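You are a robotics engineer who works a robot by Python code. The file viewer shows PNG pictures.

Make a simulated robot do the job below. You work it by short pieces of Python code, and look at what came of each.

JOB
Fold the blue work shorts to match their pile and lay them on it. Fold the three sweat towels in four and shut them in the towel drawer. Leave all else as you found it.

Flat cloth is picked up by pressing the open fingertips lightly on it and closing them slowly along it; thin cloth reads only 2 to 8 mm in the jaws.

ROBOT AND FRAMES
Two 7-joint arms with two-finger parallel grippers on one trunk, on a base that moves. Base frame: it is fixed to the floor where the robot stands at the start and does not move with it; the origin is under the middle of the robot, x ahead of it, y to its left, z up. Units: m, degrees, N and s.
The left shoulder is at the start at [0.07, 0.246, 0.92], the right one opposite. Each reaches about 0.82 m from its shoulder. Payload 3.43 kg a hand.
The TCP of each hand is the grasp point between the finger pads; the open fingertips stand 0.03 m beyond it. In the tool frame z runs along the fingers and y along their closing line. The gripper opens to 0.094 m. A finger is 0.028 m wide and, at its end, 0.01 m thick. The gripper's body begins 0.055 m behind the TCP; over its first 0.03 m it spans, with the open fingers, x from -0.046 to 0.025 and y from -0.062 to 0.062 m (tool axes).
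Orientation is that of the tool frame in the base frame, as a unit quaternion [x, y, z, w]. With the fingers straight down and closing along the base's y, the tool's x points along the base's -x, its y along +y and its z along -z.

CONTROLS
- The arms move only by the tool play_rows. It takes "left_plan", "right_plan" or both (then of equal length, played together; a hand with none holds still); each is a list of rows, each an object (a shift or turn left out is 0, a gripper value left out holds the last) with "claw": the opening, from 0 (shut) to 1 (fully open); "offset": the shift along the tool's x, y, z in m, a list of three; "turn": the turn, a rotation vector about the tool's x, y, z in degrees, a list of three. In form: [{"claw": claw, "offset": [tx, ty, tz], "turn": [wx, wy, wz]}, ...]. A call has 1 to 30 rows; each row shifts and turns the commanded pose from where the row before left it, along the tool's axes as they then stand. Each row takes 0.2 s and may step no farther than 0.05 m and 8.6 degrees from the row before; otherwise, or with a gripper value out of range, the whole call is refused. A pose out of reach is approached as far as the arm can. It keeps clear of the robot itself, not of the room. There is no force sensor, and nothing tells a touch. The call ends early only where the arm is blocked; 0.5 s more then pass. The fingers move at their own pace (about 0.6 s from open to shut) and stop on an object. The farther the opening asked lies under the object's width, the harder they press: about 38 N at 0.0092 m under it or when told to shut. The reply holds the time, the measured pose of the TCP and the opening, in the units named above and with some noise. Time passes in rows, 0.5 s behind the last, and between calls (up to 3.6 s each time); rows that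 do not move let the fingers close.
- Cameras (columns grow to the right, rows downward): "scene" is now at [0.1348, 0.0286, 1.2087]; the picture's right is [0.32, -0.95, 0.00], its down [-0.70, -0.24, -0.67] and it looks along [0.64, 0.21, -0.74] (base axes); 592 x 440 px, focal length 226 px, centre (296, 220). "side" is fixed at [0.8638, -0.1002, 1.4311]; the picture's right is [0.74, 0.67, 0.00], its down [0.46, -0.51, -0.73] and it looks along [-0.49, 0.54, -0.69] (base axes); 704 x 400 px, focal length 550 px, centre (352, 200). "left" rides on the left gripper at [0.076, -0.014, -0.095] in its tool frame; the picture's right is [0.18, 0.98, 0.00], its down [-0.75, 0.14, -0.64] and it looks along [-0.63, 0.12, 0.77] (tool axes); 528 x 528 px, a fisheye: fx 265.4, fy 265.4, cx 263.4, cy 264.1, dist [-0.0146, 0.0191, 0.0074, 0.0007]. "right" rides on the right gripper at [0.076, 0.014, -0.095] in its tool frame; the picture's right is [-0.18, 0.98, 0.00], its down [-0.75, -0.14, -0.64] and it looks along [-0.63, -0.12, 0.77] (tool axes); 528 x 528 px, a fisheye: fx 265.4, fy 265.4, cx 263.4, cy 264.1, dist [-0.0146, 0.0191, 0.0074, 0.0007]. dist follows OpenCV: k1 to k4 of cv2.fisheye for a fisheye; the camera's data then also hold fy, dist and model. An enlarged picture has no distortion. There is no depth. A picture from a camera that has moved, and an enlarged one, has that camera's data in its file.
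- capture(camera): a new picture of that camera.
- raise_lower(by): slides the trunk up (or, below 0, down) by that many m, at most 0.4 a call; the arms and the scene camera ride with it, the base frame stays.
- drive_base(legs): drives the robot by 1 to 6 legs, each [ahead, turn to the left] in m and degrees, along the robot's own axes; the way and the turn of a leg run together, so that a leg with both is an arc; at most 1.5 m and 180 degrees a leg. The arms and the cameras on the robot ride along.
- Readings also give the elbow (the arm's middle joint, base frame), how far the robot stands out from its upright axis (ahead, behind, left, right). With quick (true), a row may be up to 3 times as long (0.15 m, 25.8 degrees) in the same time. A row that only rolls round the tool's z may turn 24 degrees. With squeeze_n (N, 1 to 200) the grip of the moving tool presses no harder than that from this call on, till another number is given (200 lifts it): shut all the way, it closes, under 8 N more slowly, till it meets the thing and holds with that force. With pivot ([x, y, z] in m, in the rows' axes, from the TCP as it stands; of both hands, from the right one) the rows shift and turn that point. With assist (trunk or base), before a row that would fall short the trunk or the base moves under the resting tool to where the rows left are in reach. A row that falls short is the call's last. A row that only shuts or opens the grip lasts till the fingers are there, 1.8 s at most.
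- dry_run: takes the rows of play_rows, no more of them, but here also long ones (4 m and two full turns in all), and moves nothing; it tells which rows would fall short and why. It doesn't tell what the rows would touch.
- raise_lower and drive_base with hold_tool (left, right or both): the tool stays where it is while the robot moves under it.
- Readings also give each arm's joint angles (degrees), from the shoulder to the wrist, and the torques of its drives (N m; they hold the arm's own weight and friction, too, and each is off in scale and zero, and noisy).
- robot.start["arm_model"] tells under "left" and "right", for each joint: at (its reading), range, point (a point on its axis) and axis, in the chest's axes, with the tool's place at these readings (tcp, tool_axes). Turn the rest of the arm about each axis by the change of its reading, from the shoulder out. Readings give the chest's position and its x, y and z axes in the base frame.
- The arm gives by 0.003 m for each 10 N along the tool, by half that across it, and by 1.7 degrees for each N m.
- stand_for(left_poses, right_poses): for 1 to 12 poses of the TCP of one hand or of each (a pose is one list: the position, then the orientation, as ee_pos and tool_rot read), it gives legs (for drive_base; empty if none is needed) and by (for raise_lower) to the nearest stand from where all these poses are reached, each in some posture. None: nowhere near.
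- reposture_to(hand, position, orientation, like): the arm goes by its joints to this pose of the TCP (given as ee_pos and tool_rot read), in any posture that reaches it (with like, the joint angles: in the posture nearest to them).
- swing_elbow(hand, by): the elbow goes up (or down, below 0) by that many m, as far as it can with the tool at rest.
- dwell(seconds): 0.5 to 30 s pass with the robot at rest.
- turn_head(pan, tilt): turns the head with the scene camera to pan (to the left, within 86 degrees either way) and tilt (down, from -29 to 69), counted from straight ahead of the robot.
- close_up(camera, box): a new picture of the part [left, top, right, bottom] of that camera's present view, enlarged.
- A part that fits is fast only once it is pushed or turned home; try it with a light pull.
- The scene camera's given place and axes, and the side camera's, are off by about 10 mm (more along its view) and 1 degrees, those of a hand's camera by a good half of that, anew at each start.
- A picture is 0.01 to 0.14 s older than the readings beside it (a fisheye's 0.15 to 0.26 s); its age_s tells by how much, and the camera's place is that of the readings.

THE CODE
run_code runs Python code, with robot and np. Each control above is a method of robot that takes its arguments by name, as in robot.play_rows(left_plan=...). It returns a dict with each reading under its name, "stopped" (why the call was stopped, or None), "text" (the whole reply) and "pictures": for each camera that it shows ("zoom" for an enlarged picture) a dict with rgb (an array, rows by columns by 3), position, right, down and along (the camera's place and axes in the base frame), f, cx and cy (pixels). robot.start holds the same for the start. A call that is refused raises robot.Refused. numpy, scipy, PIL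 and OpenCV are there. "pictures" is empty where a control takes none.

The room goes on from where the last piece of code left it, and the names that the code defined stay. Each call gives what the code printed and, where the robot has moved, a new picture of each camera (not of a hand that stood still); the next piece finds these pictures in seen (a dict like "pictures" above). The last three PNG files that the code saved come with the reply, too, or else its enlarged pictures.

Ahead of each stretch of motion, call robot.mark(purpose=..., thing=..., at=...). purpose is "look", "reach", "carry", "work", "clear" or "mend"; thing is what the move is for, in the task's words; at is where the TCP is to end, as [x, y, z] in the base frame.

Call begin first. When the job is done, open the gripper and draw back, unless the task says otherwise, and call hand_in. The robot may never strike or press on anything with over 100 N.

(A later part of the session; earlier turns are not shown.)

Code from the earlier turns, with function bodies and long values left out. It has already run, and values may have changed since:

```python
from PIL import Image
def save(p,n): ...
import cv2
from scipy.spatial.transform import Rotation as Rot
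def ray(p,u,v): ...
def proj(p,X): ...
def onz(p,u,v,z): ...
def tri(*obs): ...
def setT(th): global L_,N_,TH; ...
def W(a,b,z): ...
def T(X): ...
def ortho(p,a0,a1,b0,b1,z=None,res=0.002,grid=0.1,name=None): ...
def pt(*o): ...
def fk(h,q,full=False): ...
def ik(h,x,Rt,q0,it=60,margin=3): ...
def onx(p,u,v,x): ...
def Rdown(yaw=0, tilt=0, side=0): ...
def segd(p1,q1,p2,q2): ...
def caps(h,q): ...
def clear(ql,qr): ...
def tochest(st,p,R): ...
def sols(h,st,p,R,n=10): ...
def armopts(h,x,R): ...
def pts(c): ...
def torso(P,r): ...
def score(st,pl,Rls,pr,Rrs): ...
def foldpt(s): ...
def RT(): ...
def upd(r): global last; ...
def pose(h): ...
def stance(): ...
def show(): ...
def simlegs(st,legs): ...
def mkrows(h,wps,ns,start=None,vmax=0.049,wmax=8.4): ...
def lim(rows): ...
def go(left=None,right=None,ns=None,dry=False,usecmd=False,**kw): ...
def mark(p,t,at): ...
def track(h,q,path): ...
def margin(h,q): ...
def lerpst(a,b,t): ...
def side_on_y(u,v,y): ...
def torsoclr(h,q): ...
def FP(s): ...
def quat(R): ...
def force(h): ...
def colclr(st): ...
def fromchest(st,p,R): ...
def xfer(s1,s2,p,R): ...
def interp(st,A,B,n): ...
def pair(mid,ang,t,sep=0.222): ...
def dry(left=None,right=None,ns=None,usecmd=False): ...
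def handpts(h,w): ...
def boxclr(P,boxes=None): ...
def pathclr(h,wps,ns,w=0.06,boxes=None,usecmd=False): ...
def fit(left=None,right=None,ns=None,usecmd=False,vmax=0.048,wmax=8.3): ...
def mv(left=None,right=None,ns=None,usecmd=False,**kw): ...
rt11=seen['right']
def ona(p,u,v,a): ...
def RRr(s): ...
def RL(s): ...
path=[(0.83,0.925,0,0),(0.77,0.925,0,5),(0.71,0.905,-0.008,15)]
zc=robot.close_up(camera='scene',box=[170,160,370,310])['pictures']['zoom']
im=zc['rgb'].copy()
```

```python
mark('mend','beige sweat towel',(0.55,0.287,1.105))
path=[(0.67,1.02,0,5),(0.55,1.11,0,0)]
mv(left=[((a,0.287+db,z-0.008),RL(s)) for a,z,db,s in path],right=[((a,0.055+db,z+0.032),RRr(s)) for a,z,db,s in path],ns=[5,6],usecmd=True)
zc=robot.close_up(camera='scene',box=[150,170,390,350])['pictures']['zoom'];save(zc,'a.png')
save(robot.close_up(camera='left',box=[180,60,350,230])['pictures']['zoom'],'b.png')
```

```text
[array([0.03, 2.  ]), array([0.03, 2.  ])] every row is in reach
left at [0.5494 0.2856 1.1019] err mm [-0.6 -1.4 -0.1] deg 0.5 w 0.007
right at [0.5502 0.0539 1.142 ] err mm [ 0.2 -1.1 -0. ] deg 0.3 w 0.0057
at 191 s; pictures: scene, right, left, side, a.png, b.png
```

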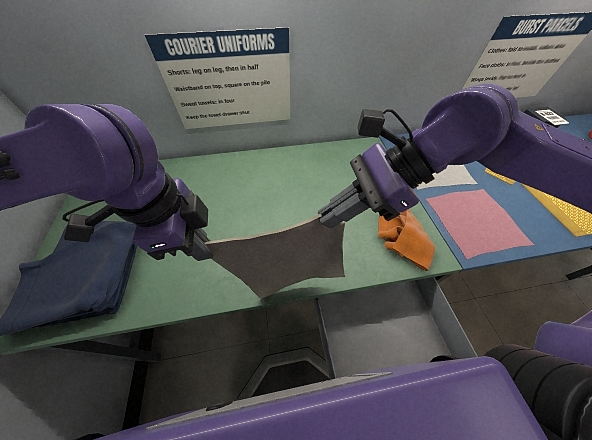

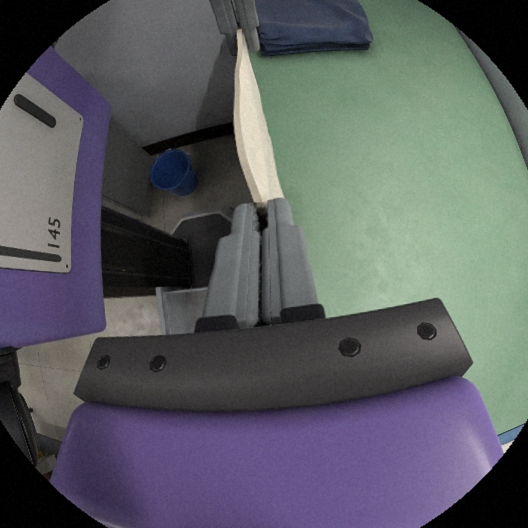

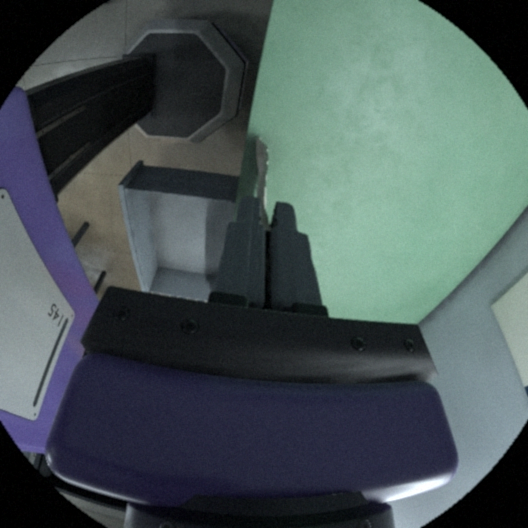

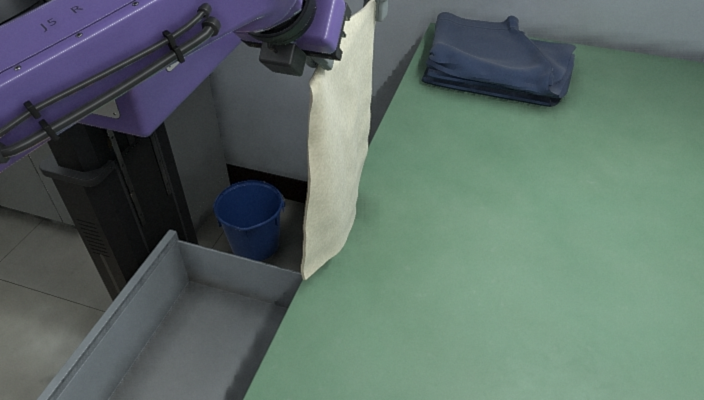

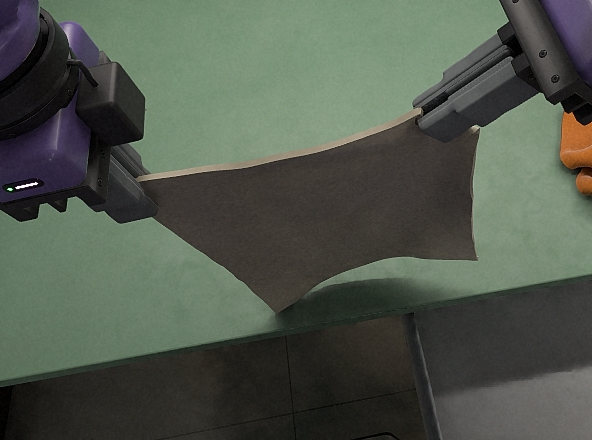

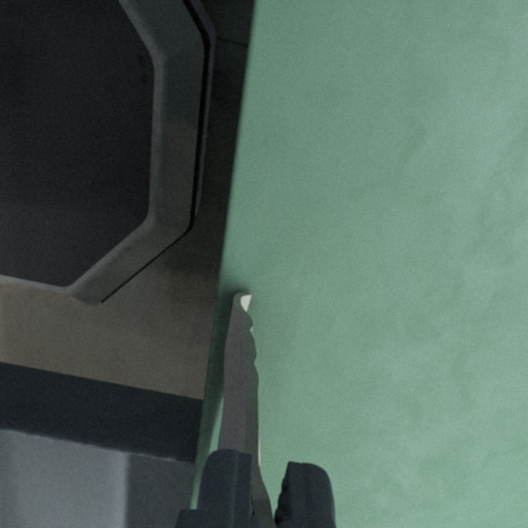

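```python
print('BL',pt((zc,278,314),(seen['left'],257,136)),'BR',pt((zc,476,260),(seen['side'],304,279)))
for n,u,v in [('BR',476,260),('BL',278,314),('Bmid',385,258),('TR',479,129),('Rexit',420,110),('Lexit',141,179)]: print(n,ona(zc,u,v,0.55))
zb=robot.close_up(camera='side',box=[240,0,460,300])['pictures']['zoom'];save(zb,'a.png')
```

```text
BL (array([0.5415, 0.2252, 0.7733]), [0.0023, 0.0023]) BR (array([ 0.5385, -0.0103,  0.834 ]), [0.0043, 0.0043])
BR [ 0.55   -0.0145  0.8111]
BL [0.55   0.2295 0.7391]
Bmid [0.55   0.0979 0.8677]
TR [0.55   0.0346 1.0992]
Rexit [0.55   0.0835 1.1348]
Lexit [0.55   0.2827 1.0997]
at 193 s; pictures: a.png
```

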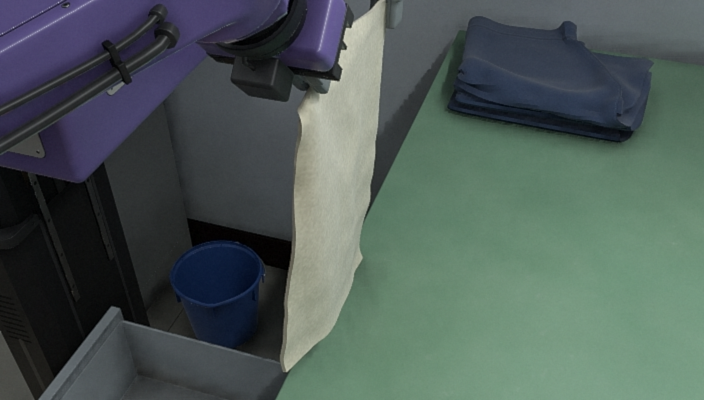

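```python
mark('work','beige sweat towel',(0.78,0.287,0.915))
path=[(0.535,1.118),(0.58,1.085),(0.635,1.045),(0.72,0.965),(0.785,0.915)]
mv(left=[((a,0.287,z),RL(0)) for a,z in path],right=[((a,0.055,z+0.017),RRr(0)) for a,z in path],ns=[2,3,3,5,4],usecmd=True)
zc=robot.close_up(camera='scene',box=[170,170,370,320])['pictures']['zoom'];save(zc,'a.png')
ortho(zc,0.5,0.9,-0.05,0.37,z=0.784,res=0.0008,grid=0.05,name='b.png');
```

```text
[array([0.024, 0.   ]), array([0.024, 0.   ])] every row is in reach
left at [0.7841 0.2869 0.915 ] err mm [-0.9 -0.1  0. ] deg 0.4 w 0.007
right at [0.7851 0.0543 0.9317] err mm [ 0.1 -0.7 -0.3] deg 0.6 w 0.0057
at 198 s; pictures: scene, right, left, side, a.png, b.png
```

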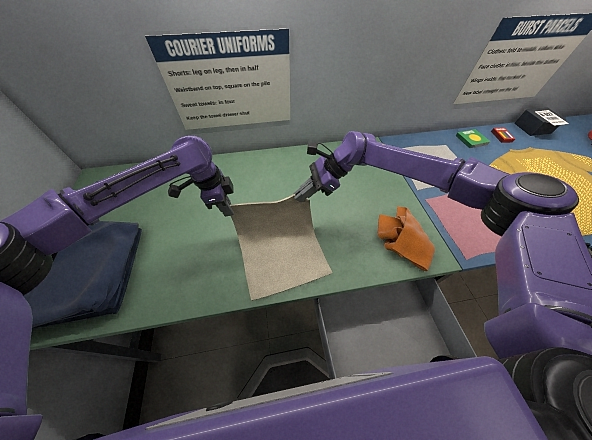

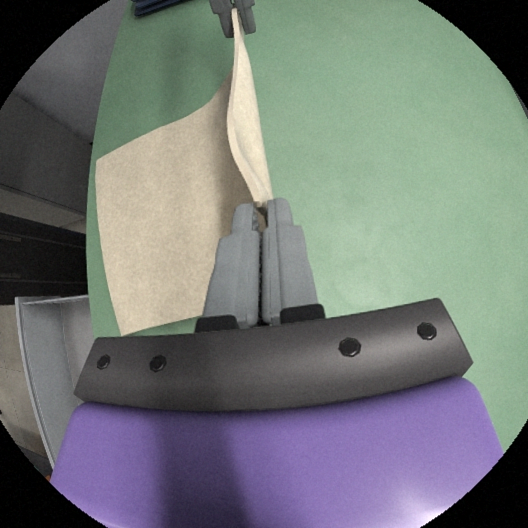

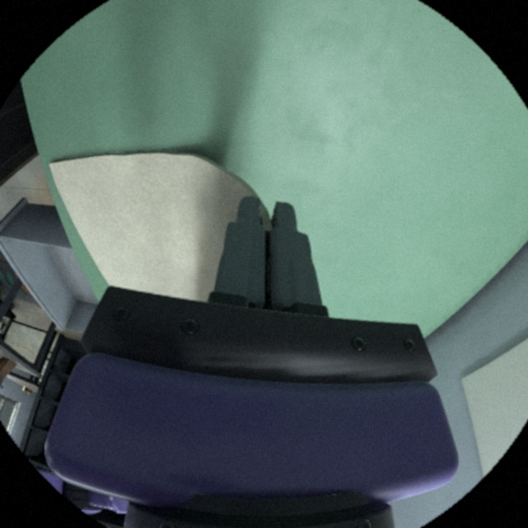

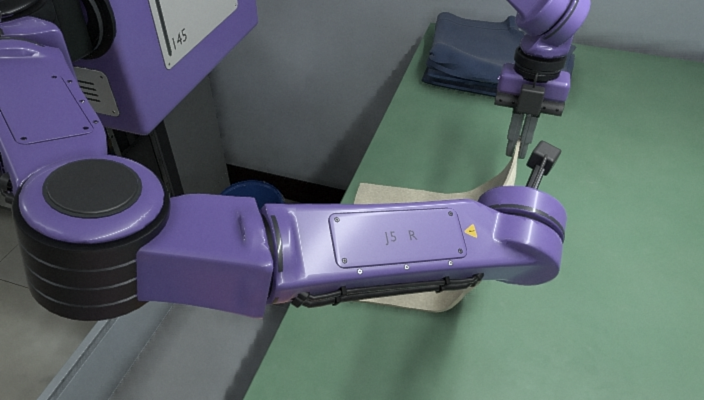

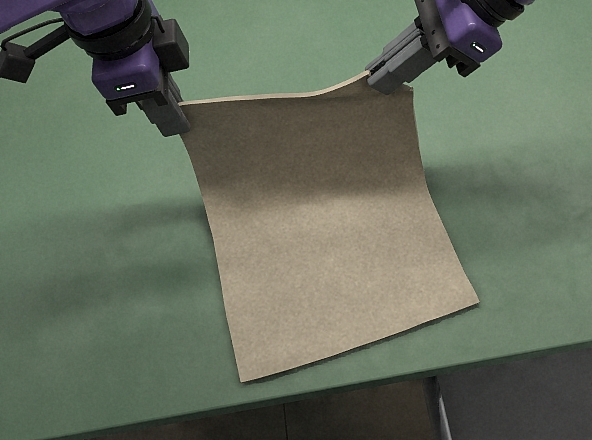

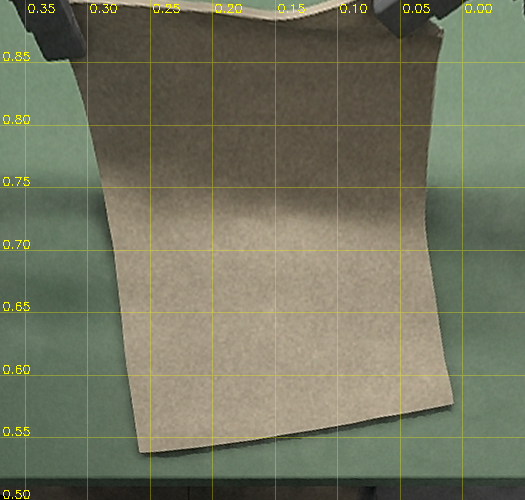

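```python
BL=T(onz(seen['left'],50,162,0.783));BR=T(onz(seen['right'],121,334,0.783));print(BL,BR,T(onz(seen['right'],96,160,0.783)),T(onz(seen['side'],358,182,0.783)))
BL=np.array([0.541,0.254,0]);BR=np.array([0.579,0.006,0]);e=(BL-BR)/np.linalg.norm(BL-BR);n=np.array([e[1],-e[0],0]);psi=np.degrees(np.arctan2(n[1],n[0]));print(psi)
Rz=lambda d:Rot.from_euler('z',d,degrees=True).as_matrix()
RLf=Rz(psi)@RL(48);RRf=Rz(psi)@RRr(38)
tl=BL+0.036*n-0.012*e+[0,0,0.806];tr=BR+0.05*e+0.014*n+[0,0,0.812]
pl=tl-0.03*RLf[:,2];pr=tr-0.03*RRf[:,2];print(pl,pr,np.linalg.norm(pl-pr))
wl=[((0.70,0.277,0.925),Rz(3)@RL(15)),((0.61,0.258,0.885),Rz(6)@RL(35)),(pl,RLf)]
wr=[((0.71,0.048,0.937),Rz(3)@RRr(12)),((0.635,0.038,0.89),Rz(6)@RRr(28)),(pr,RRf)]
print(pathclr('left',wl,[4,5,5],0.007).min(),pathclr('right',wr,[4,5,5],0.007).min())
mark('work','beige sweat towel',pl)
mv(left=wl,right=wr,ns=[4,5,5],usecmd=True)
zc=robot.close_up(camera='scene',box=[190,200,370,335])['pictures']['zoom'];save(zc,'a.png')
```

```text
[0.5536 0.2547 0.783 ] [0.5775 0.0045 0.783 ] [0.539  0.2531 0.783 ] [0.5263 0.2575 0.783 ]
8.711437551950349
[0.5559 0.2484 0.8259] [0.5756 0.0346 0.8287] 0.21469448459769896
0.015 0.014
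[array([0.025, 4.044]), array([0.022, 3.255])] every row is in reach
left at [0.5553 0.2481 0.8261] err mm [-0.6 -0.3  0.2] deg 0.5 w 0.0062
right at [0.576  0.0325 0.829 ] err mm [ 0.4 -2.1  0.3] deg 0.3 w 0.0057
at 202 s; pictures: scene, right, left, side, a.png
```

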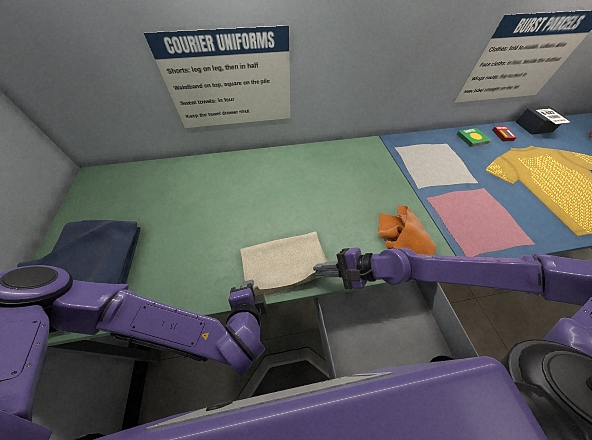

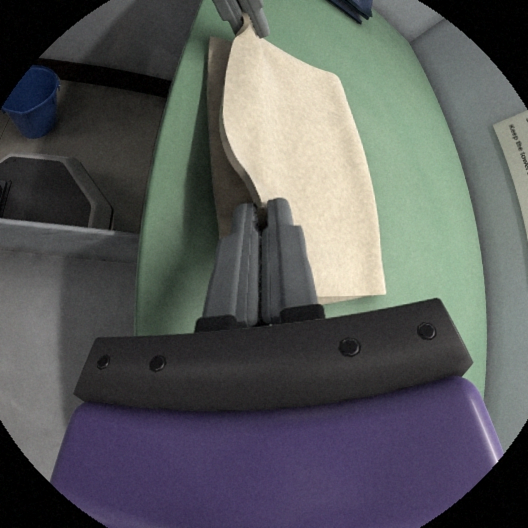

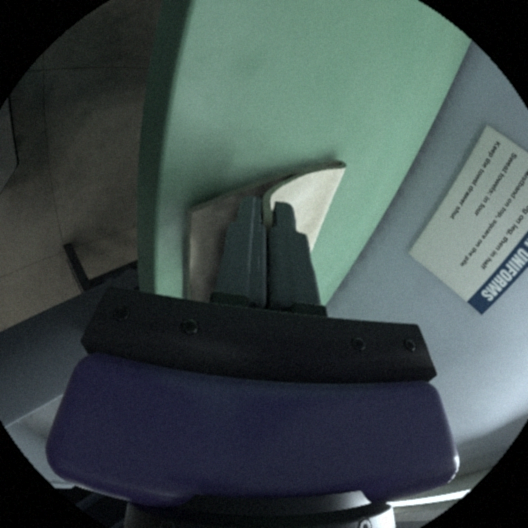

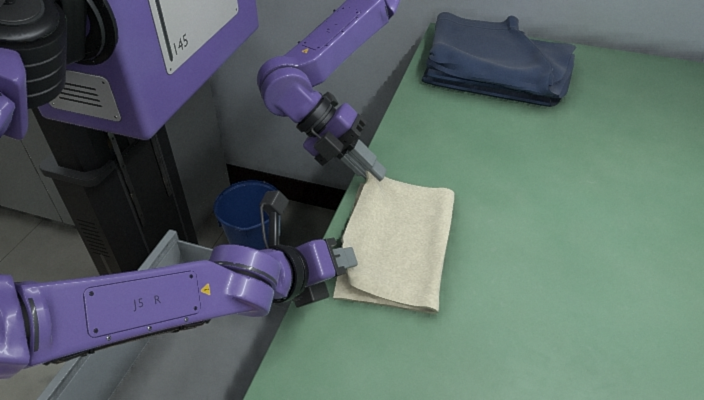

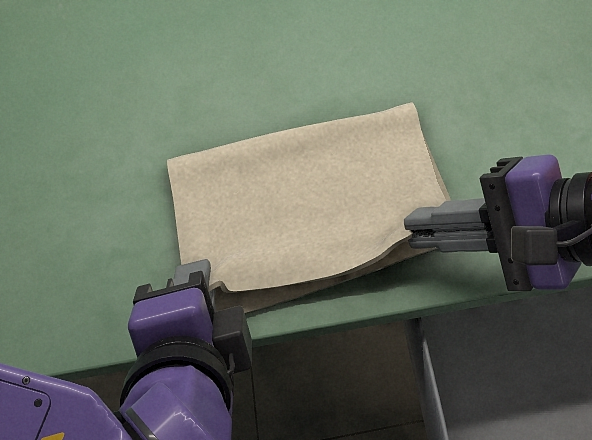

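```python
pl2=pl+[-0.010,0.002,-0.002];pr2=pr+[-0.008,-0.012,-0.004]
mv(left=[(pl2,)],right=[(pr2,)],ns=[2],usecmd=True)
mark('clear','beige sweat towel',(0.56,-0.06,0.89))
mv(left=[(pl2+[0,0,0.002],None,0.33),(pl2+[-0.012,0.045,0.008],),((0.56,0.36,0.92),Rdown(-70,10,20),0.5)],right=[(pr2+[0,0,0.002],None,0.33),(pr2+[-0.015,-0.055,0.012],),((0.60,-0.06,0.90),Rdown(-100,-25,12),0.5)],ns=[2,3,5],usecmd=True)
zc=robot.close_up(camera='scene',box=[200,205,370,325])['pictures']['zoom'];save(zc,'a.png')
ortho(zc,0.5,0.8,-0.05,0.35,z=0.787,res=0.0007,grid=0.05,name='b.png')
save(robot.close_up(camera='side',box=[290,160,500,330])['pictures']['zoom'],'c.png')
```

```text
[array([0.005, 0.   ]), array([0.008, 0.   ])] every row is in reach
left at [0.5449 0.2496 0.8237] err mm [-1.  -0.7 -0.2] deg 0.4 w 0.0062
right at [0.568  0.0215 0.8251] err mm [ 0.4 -1.1  0.4] deg 0.2 w 0.0057
[array([0.023, 5.223]), array([0.026, 7.549])] left hand would fall short: row 6, 7, 8, 9, 10, 11 (row 6: joint 4 at its end (1 is at the shoulder); short by 0.004 m and 1.0 degrees; the last pose is in reach with the trunk moved by -0.2 m; with assist the robot looks for a place from which the rows are in reach)
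Traceback (most recent call last):
  File "code81", line 5, in <module>
    mv(left=[(pl2+[0,0,0.002],None,0.33),(pl2+[-0.012,0.045,0.008],),((0.56,0.36,0.92),Rdown(-70,10,20),0.5)],right=[(pr2+[0,0,0.002],None,0.33),(pr2+[-0.015,-0.055,0.012],),((0.60,-0.06,0.90),Rdown(-100,-25,12),0.5)],ns=[2,3,5],usecmd=True)
    ~~^^^^^^^^^^^^^^^^^^^^^^^^^^^^^^^^^^^^^^^^^^^^^^^^^^^^^^^^^^^^^^^^^^^^^^^^^^^^^^^^^^^^^^^^^^^^^^^^^^^^^^^^^^^^^^^^^^^^^^^^^^^^^^^^^^^^^^^^^^^^^^^^^^^^^^^^^^^^^^^^^^^^^^^^^^^^^^^^^^^^^^^^^^^^^^^^^^^^^^^^^^^^^^^^^^^^^^^^^^^^^^^^^^^^^^^^^^^
  File "code54", line 15, in mv
    if not dry(left,right,ns,usecmd): raise RuntimeError('not in reach')
                                      ^^^^^^^^^^^^^^^^^^^^^^^^^^^^^^^^^^
RuntimeError: not in reach
at 203 s; pictures: scene, right, left, side
```

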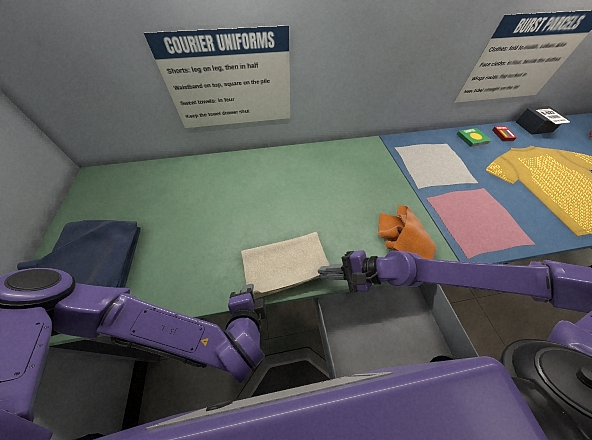

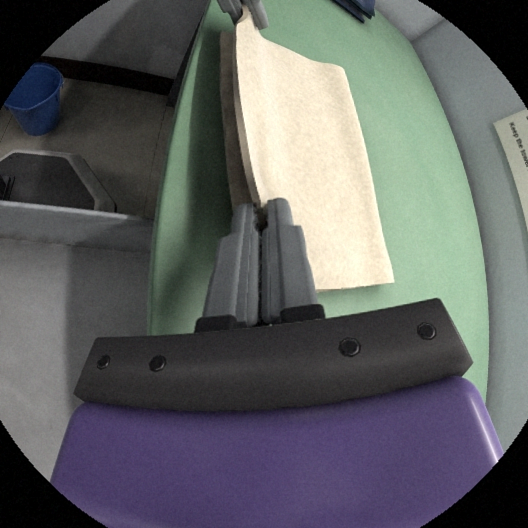

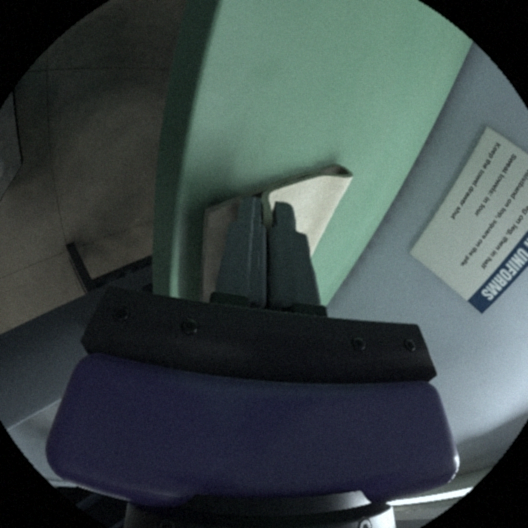

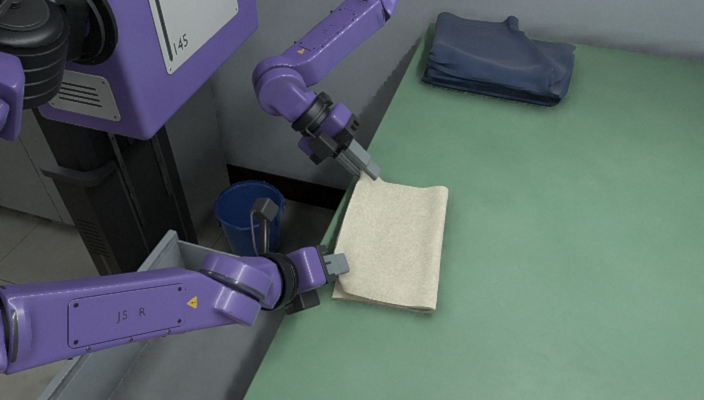

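```python
mv(left=[(pl2+[0,0,0.002],None,0.33),(pl2+[0.0,0.04,0.006],Rz(psi)@RL(40)),((0.65,0.35,0.90),Rdown(-85,10,5),0.5)],right=[(pr2+[0,0,0.002],None,0.33),(pr2+[-0.015,-0.055,0.012],),((0.61,-0.06,0.89),Rdown(-100,-20,8),0.5)],ns=[2,3,5],usecmd=True)
zc=robot.close_up(camera='scene',box=[200,205,370,325])['pictures']['zoom'];save(zc,'a.png')
ortho(zc,0.5,0.8,-0.05,0.35,z=0.787,res=0.0007,grid=0.05,name='b.png')
save(robot.close_up(camera='side',box=[290,160,500,330])['pictures']['zoom'],'c.png')
```

```text
[array([0.03 , 5.885]), array([0.026, 8.15 ])] every row is in reach
left at [0.649  0.35   0.9004] err mm [-1.   0.   0.4] deg 0.2 w 0.0473
right at [ 0.6104 -0.0614  0.8909] err mm [ 0.4 -1.4  0.9] deg 0.2 w 0.0467
at 207 s; pictures: scene, right, left, side, a.png, b.png, c.png
```

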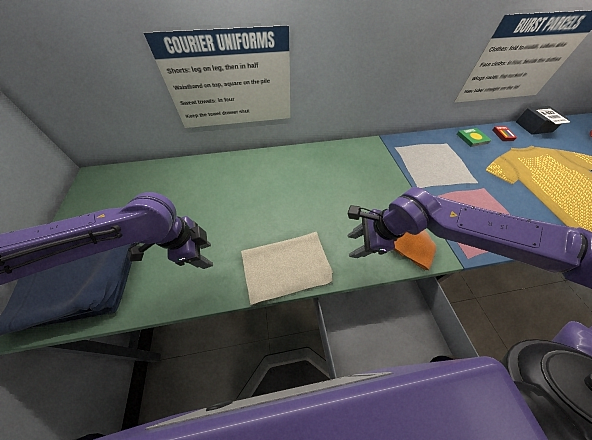

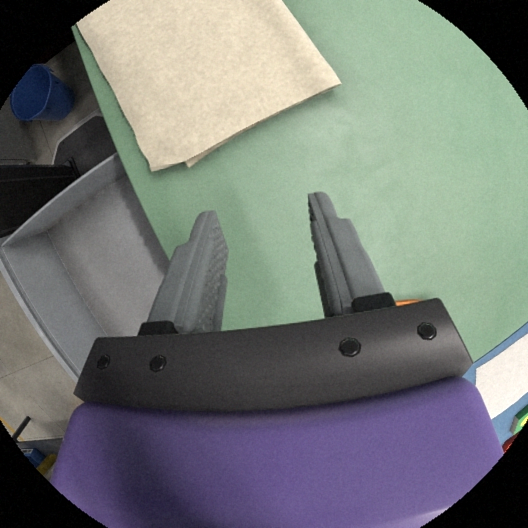

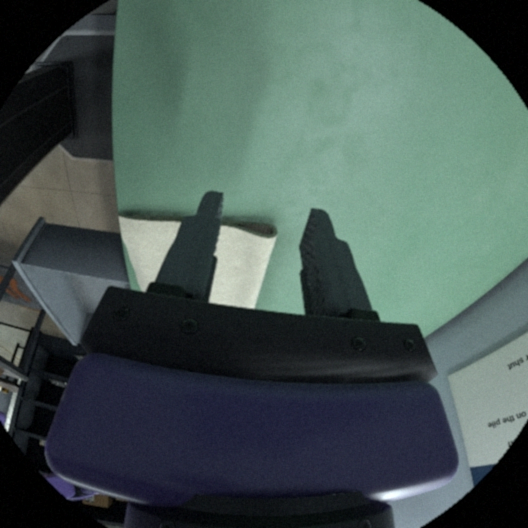

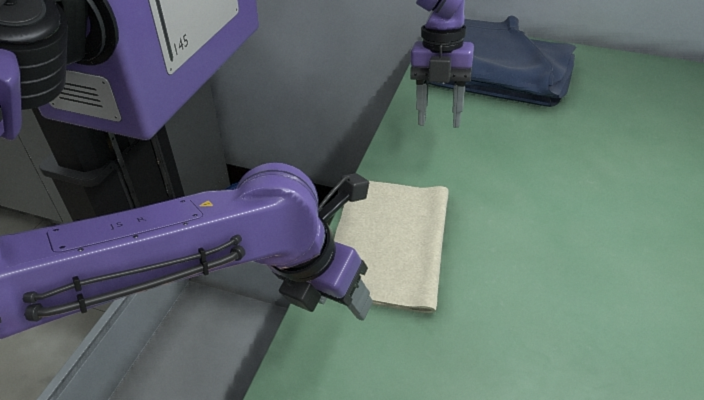

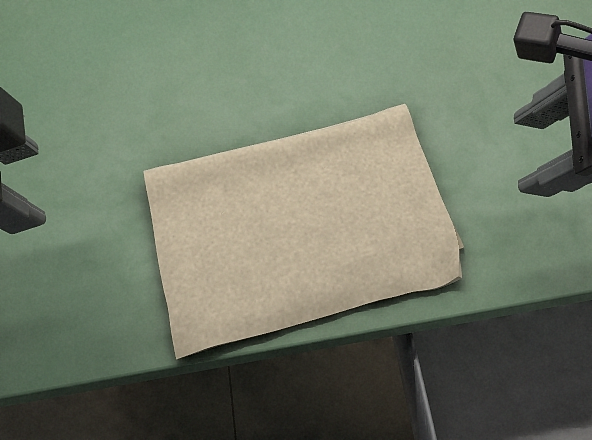

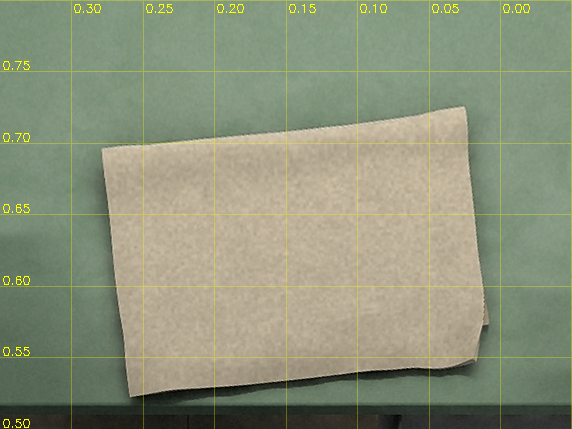

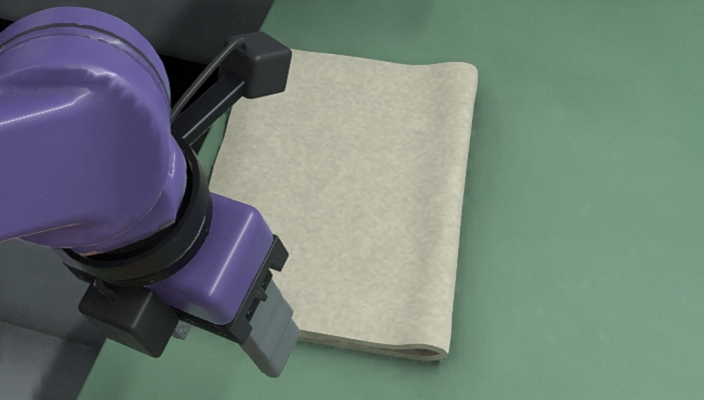

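```python
mark('work','beige sweat towel',(0.64,0.11,0.816))
Rp=Rdown(-173)
mv(left=[((0.65,0.44,0.95),Rdown(-90,25)),((0.65,0.50,0.99),Rdown(-90,35))],right=[((0.60,0.08,0.86),Rdown(-160),0.9),((0.60,0.105,0.8165),Rp)],ns=[8,3])
mv(right=[((0.624,0.108,0.8165),),((0.628,0.09,0.85),),((0.635,0.04,0.875),None,0.55)],ns=[4,2,3],usecmd=True)
zc=robot.close_up(camera='scene',box=[200,205,370,325])['pictures']['zoom'];save(zc,'a.png')
ortho(robot.capture(camera='right')['pictures']['right'],0.5,0.8,-0.05,0.35,z=0.786,res=0.0007,grid=0.05,name='b.png');
```

```text
[array([0.029, 3.333]), array([0.022, 7.752])] every row is in reach
left at [0.6497 0.4998 0.9907] err mm [-0.3 -0.2  0.7] deg 0.2 w 0.0473
right at [0.5987 0.1051 0.8173] err mm [-1.3  0.1  0.8] deg 0.4 w 0.0845
[array([0.023, 0.   ])] every row is in reach
right at [0.6348 0.0401 0.8748] err mm [-0.2  0.1 -0.2] deg 0.3 w 0.0545
at 212 s; pictures: scene, right, left, side, a.png, b.png
```

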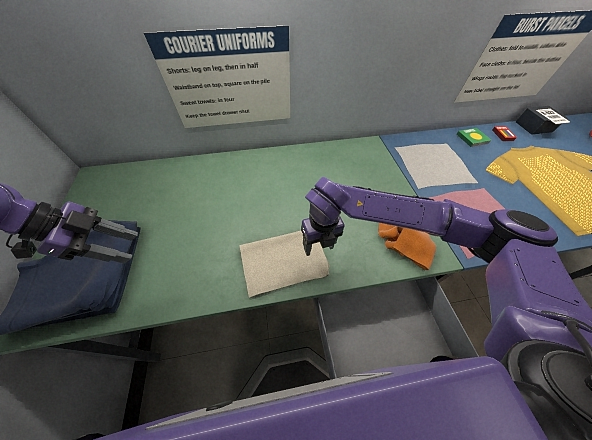

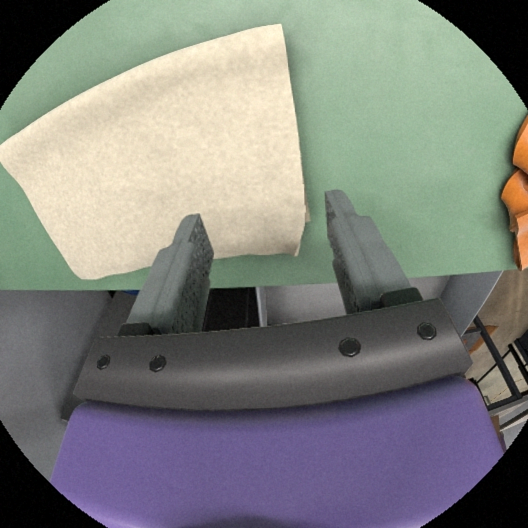

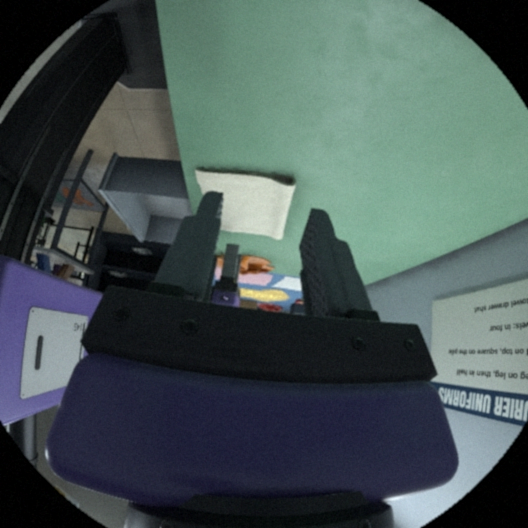

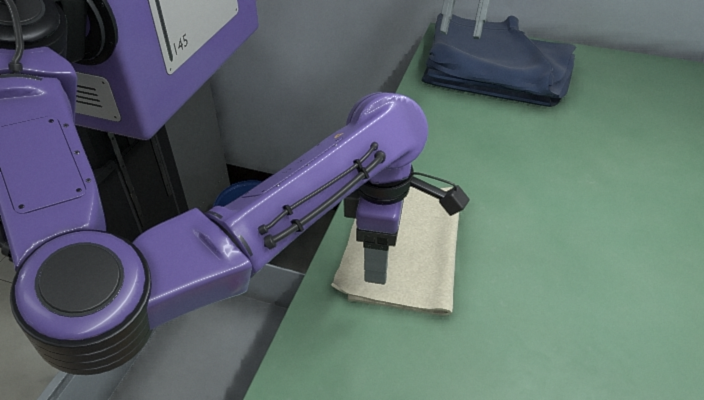

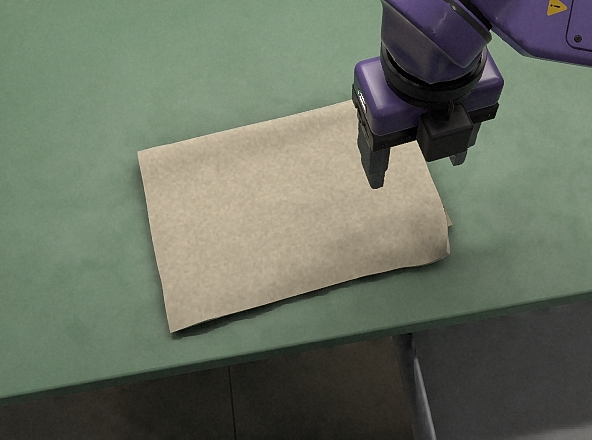

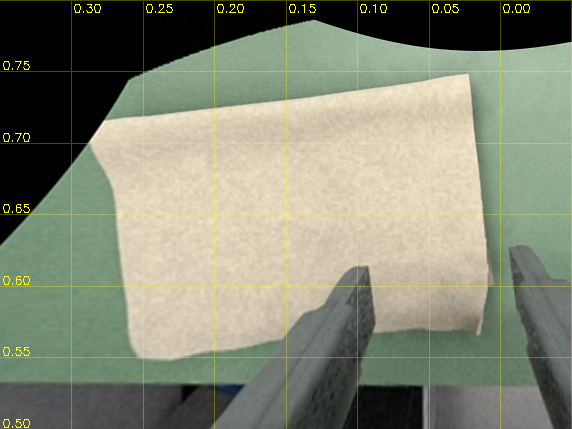

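```python
sdd=robot.capture(camera='side')['pictures']['side'];scc=seen['scene']
print('floor FL',pt((sdd,190,281),(rt11,158,2)), [T(onz(sdd,190,281,z)) for z in (0.625,0.635)])
print('panel top L',pt((sdd,174,231),(rt11,130,-8)),[T(onz(sdd,174,231,z)) for z in (0.74,0.75)])
print('left wall top',[T(onz(sdd,303,273,z)) for z in (0.73,0.74,0.75)],[T(onz(scc,318,299,z)) for z in (0.73,0.74,0.75)])
print('right wall top',[T(onz(scc,478,356,z)) for z in (0.73,0.74,0.75)],[T(onz(rt11,240,262,z)) for z in (0.73,0.74,0.75)])
print('right floor edge',[T(onz(scc,447,357,z)) for z in (0.62,0.63,0.64)],[T(onz(rt11,240,232,z)) for z in (0.62,0.63,0.64)])
print('back floor edge',[T(onz(rt11,355,140,z)) for z in (0.62,0.63,0.64)])
def top(p,u,v,z=0.787): return T(onz(p,u,v,z))
rr=seen['right'];print([top(rr,u,v).round(3) for u,v in [(281,24),(297,256),(310,220),(79,279),(3,148)]])
```

```text
floor FL (array([ 0.3215, -0.004 ,  0.7029]), [0.0192, 0.0192]) [array([0.2623, 0.0671, 0.625 ]), array([0.2683, 0.0607, 0.635 ])]
panel top L (array([0.282 , 0.0228, 0.7357]), [0.0512, 0.0512]) [array([0.2486, 0.0817, 0.74  ]), array([0.2558, 0.0741, 0.75  ])]
left wall top [array([0.492, 0.073, 0.73 ]), array([0.4956, 0.0656, 0.74  ]), array([0.4993, 0.0583, 0.75  ])] [array([0.5203, 0.0626, 0.73  ]), array([0.5176, 0.0641, 0.74  ]), array([0.515 , 0.0655, 0.75  ])]
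right wall top [array([ 0.2988, -0.3266,  0.73  ]), array([ 0.2993, -0.3197,  0.74  ]), array([ 0.2998, -0.3127,  0.75  ])] [array([ 0.3093, -0.3254,  0.73  ]), array([ 0.3041, -0.3223,  0.74  ]), array([ 0.2988, -0.3193,  0.75  ])]
right floor edge [array([ 0.3075, -0.3066,  0.62  ]), array([ 0.3078, -0.3008,  0.63  ]), array([ 0.3082, -0.2951,  0.64  ])] [array([ 0.3817, -0.3204,  0.62  ]), array([ 0.3759, -0.3187,  0.63  ]), array([ 0.3702, -0.3169,  0.64  ])]
back floor edge [array([ 0.7184, -0.2243,  0.62  ]), array([ 0.7018, -0.2256,  0.63  ]), array([ 0.6852, -0.227 ,  0.64  ])]
[array([0.748, 0.022, 0.787]), array([0.566, 0.015, 0.787]), array([0.602, 0.005, 0.787]), array([0.55 , 0.255, 0.787]), array([0.712, 0.273, 0.787])]
at 212 s; pictures: none, as the robot has not moved
```

```python
mark('work','beige sweat towel',(0.648,0.139,0.93))
Rp=Rdown(-174)
mv(right=[((0.648,0.139,0.845),Rp,0.76),((0.648,0.139,0.8145),)],ns=[5,3])
mv(right=[(None,None,0.12),(None,None,0.0)],ns=[9,2],usecmd=True,squeeze_n=20)
mv(right=[((0.648,0.139,0.875),)],ns=[4],usecmd=True)
save(robot.close_up(camera='scene',box=[200,190,370,325])['pictures']['zoom'],'a.png')
save(robot.close_up(camera='left',box=[170,120,330,280])['pictures']['zoom'],'b.png')
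```

```text
[array([0.028, 0.249])] every row is in reach
right at [0.6476 0.139  0.8169] err mm [-0.4 -0.   2.4] deg 0.3 w 0.0718
[array([0., 0.])] every row is in reach
right at [0.6479 0.1393 0.8167] err mm [-0.1  0.3  2.2] deg 0.2 w 0.0116
[array([0.018, 0.   ])] every row is in reach
right at [0.6475 0.1389 0.8746] err mm [-0.5 -0.1 -0.4] deg 0.2 w 0.0113
at 219 s; pictures: scene, right, side, a.png, b.png
```

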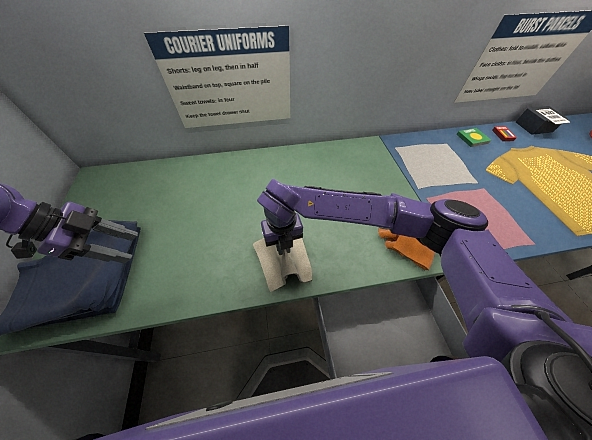

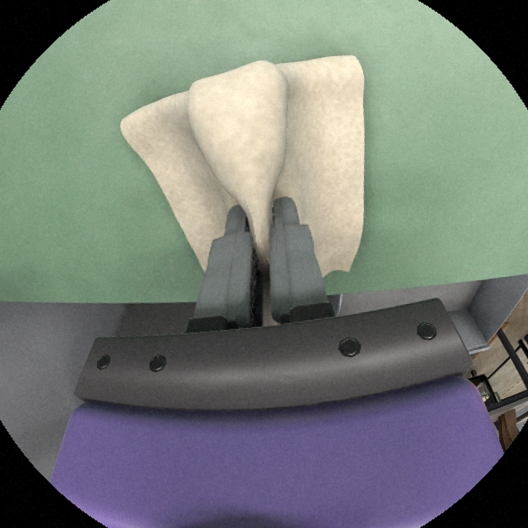

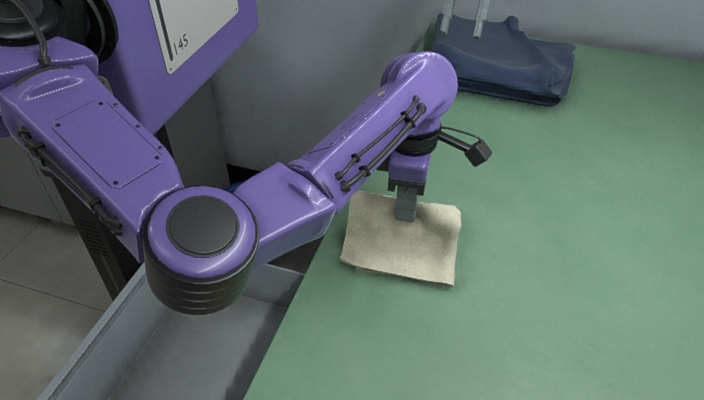

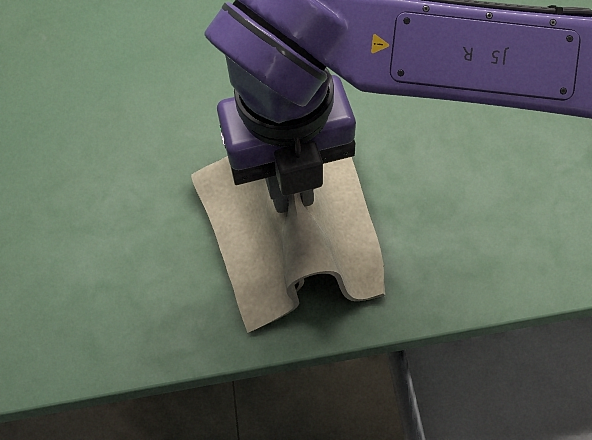

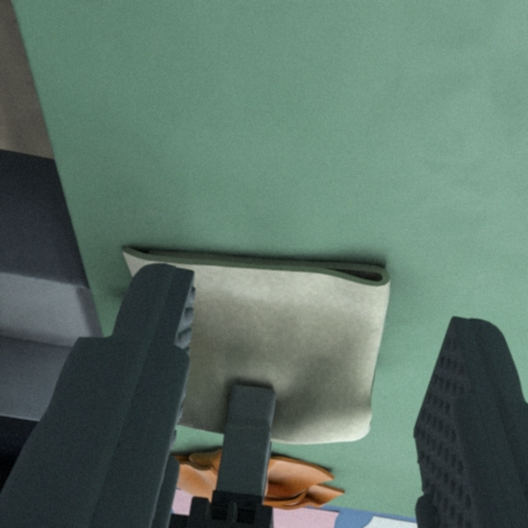

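```python
BOX=[((0.513,-1.8,0.755),(1.2,0.91,0.78)),((0.255,-0.337,0.62),(0.278,0.08,0.748)),((0.278,-0.33,0.62),(0.69,-0.314,0.743)),((0.278,0.057,0.62),(0.69,0.072,0.743)),((0.278,-0.33,0.615),(0.69,0.07,0.632))]
RD=lambda s:Rdown(-180,0,-s)
wr=[((0.62,0.10,0.945),RD(15)),((0.52,-0.06,0.95),RD(38)),((0.41,-0.15,0.935),RD(48)),((0.385,-0.06,0.85),RD(48)),((0.385,-0.025,0.785),RD(45))];ns=[4,5,5,4,3]
lay=[((0.385,-0.06,0.74),RD(48)),((0.385,-0.105,0.68),RD(52))]
print(pathclr('right',wr+lay,ns+[3,4],0.012,usecmd=True))
mark('carry','beige sweat towel',(0.385,-0.105,0.68))
if dry(right=wr+lay,ns=ns+[3,4],usecmd=True):
    mv(right=wr,ns=ns,usecmd=True);show()
    save(robot.close_up(camera='scene',box=[290,250,470,390])['pictures']['zoom'],'a.png')
```

```text
[0.065 0.079 0.102 0.122 0.132 0.133 0.134 0.135 0.136 0.137 0.136 0.137 0.142 0.148 0.152 0.148 0.138 0.128 0.105 0.085 0.065 0.048 0.034 0.025
 0.024 0.024 0.024 0.024 0.017]
[array([0.044, 4.6  ])] right hand would fall short: row 17 (row 17: joint 4 at its end (1 is at the shoulder); short by 0.01 m and 0.0 degrees; another posture of the arm reaches the last pose; with assist the robot looks for a place from which the rows are in reach)
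at 219 s; pictures: scene, side
```

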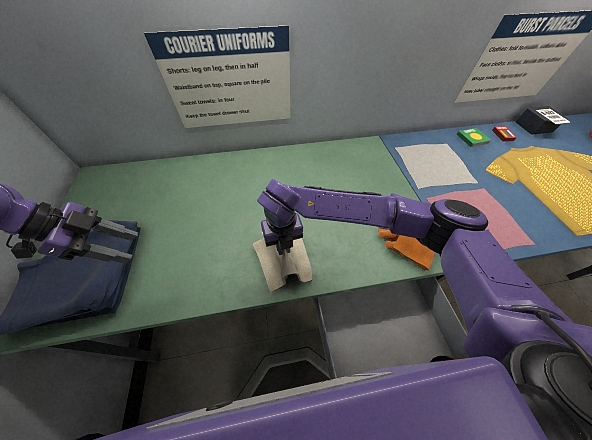

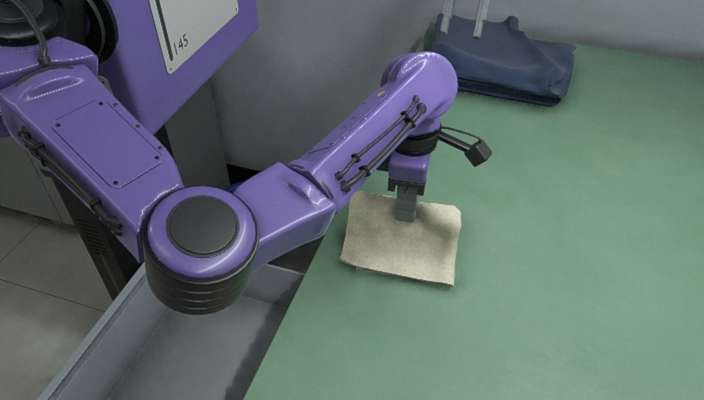

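```python
wr=[((0.62,0.10,0.945),RD(15)),((0.52,-0.06,0.95),RD(38)),((0.41,-0.15,0.93),RD(48)),((0.39,-0.10,0.835),RD(48)),((0.385,-0.025,0.785),RD(45))];ns=[4,5,5,4,4]
if dry(right=wr+lay,ns=ns+[3,4],usecmd=True):
    mv(right=wr,ns=ns,usecmd=True);show()
    save(robot.close_up(camera='scene',box=[290,250,470,390])['pictures']['zoom'],'a.png')
    save(robot.close_up(camera='side',box=[90,200,340,400])['pictures']['zoom'],'b.png')
```

```text
[array([0.044, 4.6  ])] every row is in reach
[array([0.044, 4.6  ])] every row is in reach
right at [ 0.3849 -0.0257  0.7843] err mm [-0.1 -0.7 -0.7] deg 0.3 w 0.0108
t 224.1 stance (np.float64(0.2046), np.float64(0.1764), np.float64(-0.2), 1.1599) out [0.51, 0.27, 0.6, 0.61]
left [0.6503 0.4995 0.9903] z-axis [-0.   -0.57 -0.82] y-axis [ 1. -0. -0.] w 0.0473 q [105.9, 84.5, 71.1, 107.6, -30.4, -88.7, -46.7] elbow [0.33 0.71 1.17]
right [ 0.3849 -0.0257  0.7843] z-axis [-0.01  0.71 -0.71] y-axis [ 0.   -0.71 -0.71] w 0.0108 q [42.1, 97.2, 73.0, 138.3, 100.9, 23.4, -6.9] elbow [ 0.26 -0.36  1.16]
at 225 s; pictures: scene, right, side, a.png, b.png
```

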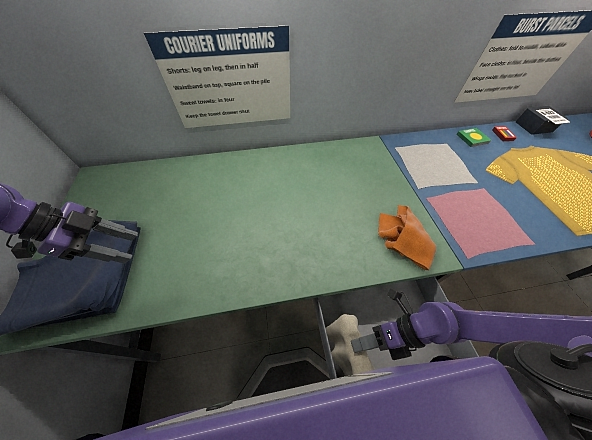

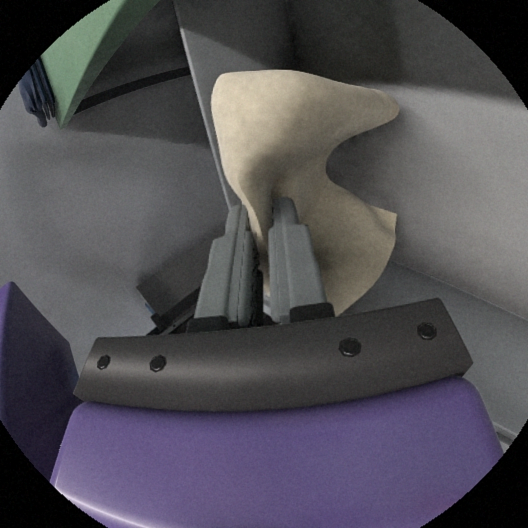

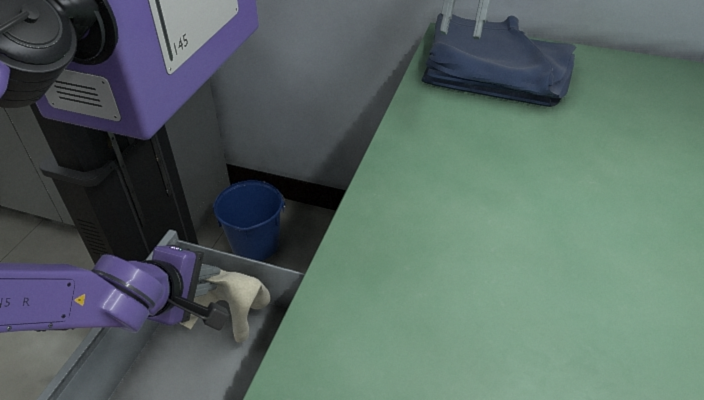

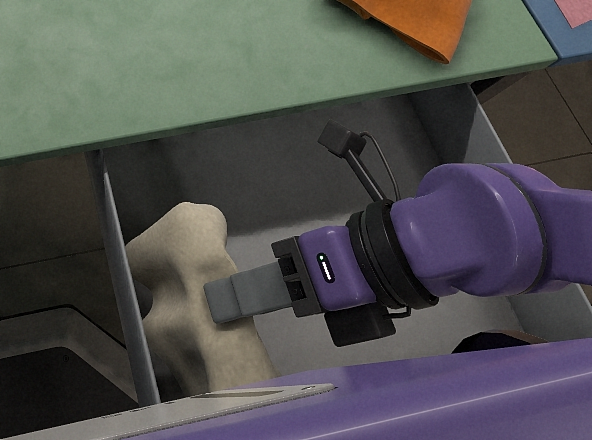

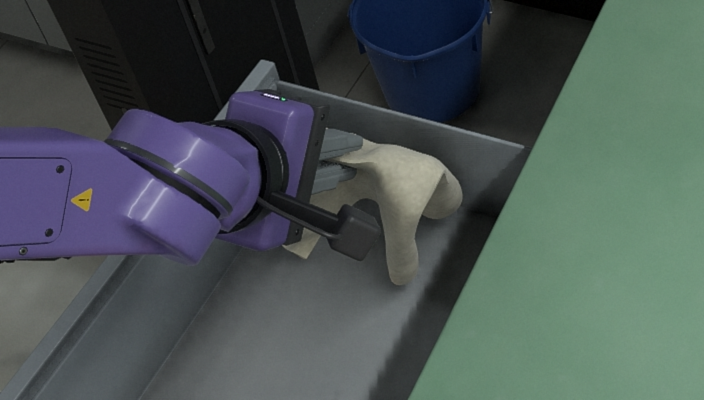

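```python
zb=robot.close_up(camera='side',box=[150,240,300,360])['pictures']['zoom'];save(zb,'a.png')
zr=robot.close_up(camera='right',box=[190,50,430,330])['pictures']['zoom'];save(zr,'b.png')
sd_=seen['side'];rr=seen['right']
print('far low',pt((sd_,240,342),(rr,398,106)),'near low',pt((sd_,191,330),(rr,396,213)),'far up',pt((sd_,268,296),(rr,292,72)),'far ridge',pt((sd_,259,280),(rr,217,76)))
```

```text
far low (array([ 0.4389, -0.055 ,  0.694 ]), [0.0019, 0.0019]) near low (array([ 0.3277, -0.0314,  0.6299]), [0.0058, 0.0058]) far up (array([0.4585, 0.0078, 0.7202]), [0.01, 0.01]) far ridge (array([ 0.4596, -0.0032,  0.777 ]), [0.0091, 0.0091])
at 225 s; pictures: a.png, b.png
```

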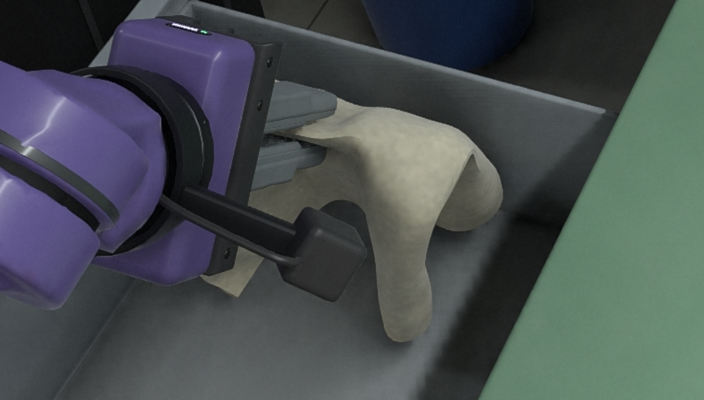

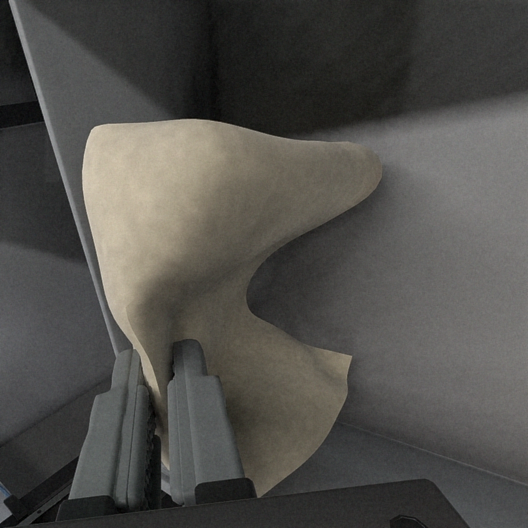

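```python
wr=[((0.385,-0.06,0.762),RD(48)),((0.385,-0.11,0.738),RD(52)),((0.385,-0.17,0.718),RD(55))];ns=[3,4,4]
print(pathclr('right',wr+[((0.385,-0.195,0.685),RD(52))],ns+[3],0.012,usecmd=True))
mv(right=wr,ns=ns,usecmd=True)
save(robot.close_up(camera='scene',box=[310,270,470,390])['pictures']['zoom'],'a.png')
save(robot.close_up(camera='side',box=[90,240,300,400])['pictures']['zoom'],'b.png')
```

```text
[ 0.048  0.042  0.034  0.028  0.025  0.024  0.024  0.024  0.024  0.024  0.024  0.017  0.007 -0.002 -0.007]
[array([0.019, 1.   ])] every row is in reach
right at [ 0.3857 -0.1711  0.7179] err mm [ 0.7 -1.1 -0.1] deg 0.2 w 0.0108
at 228 s; pictures: scene, right, side, a.png, b.png
```

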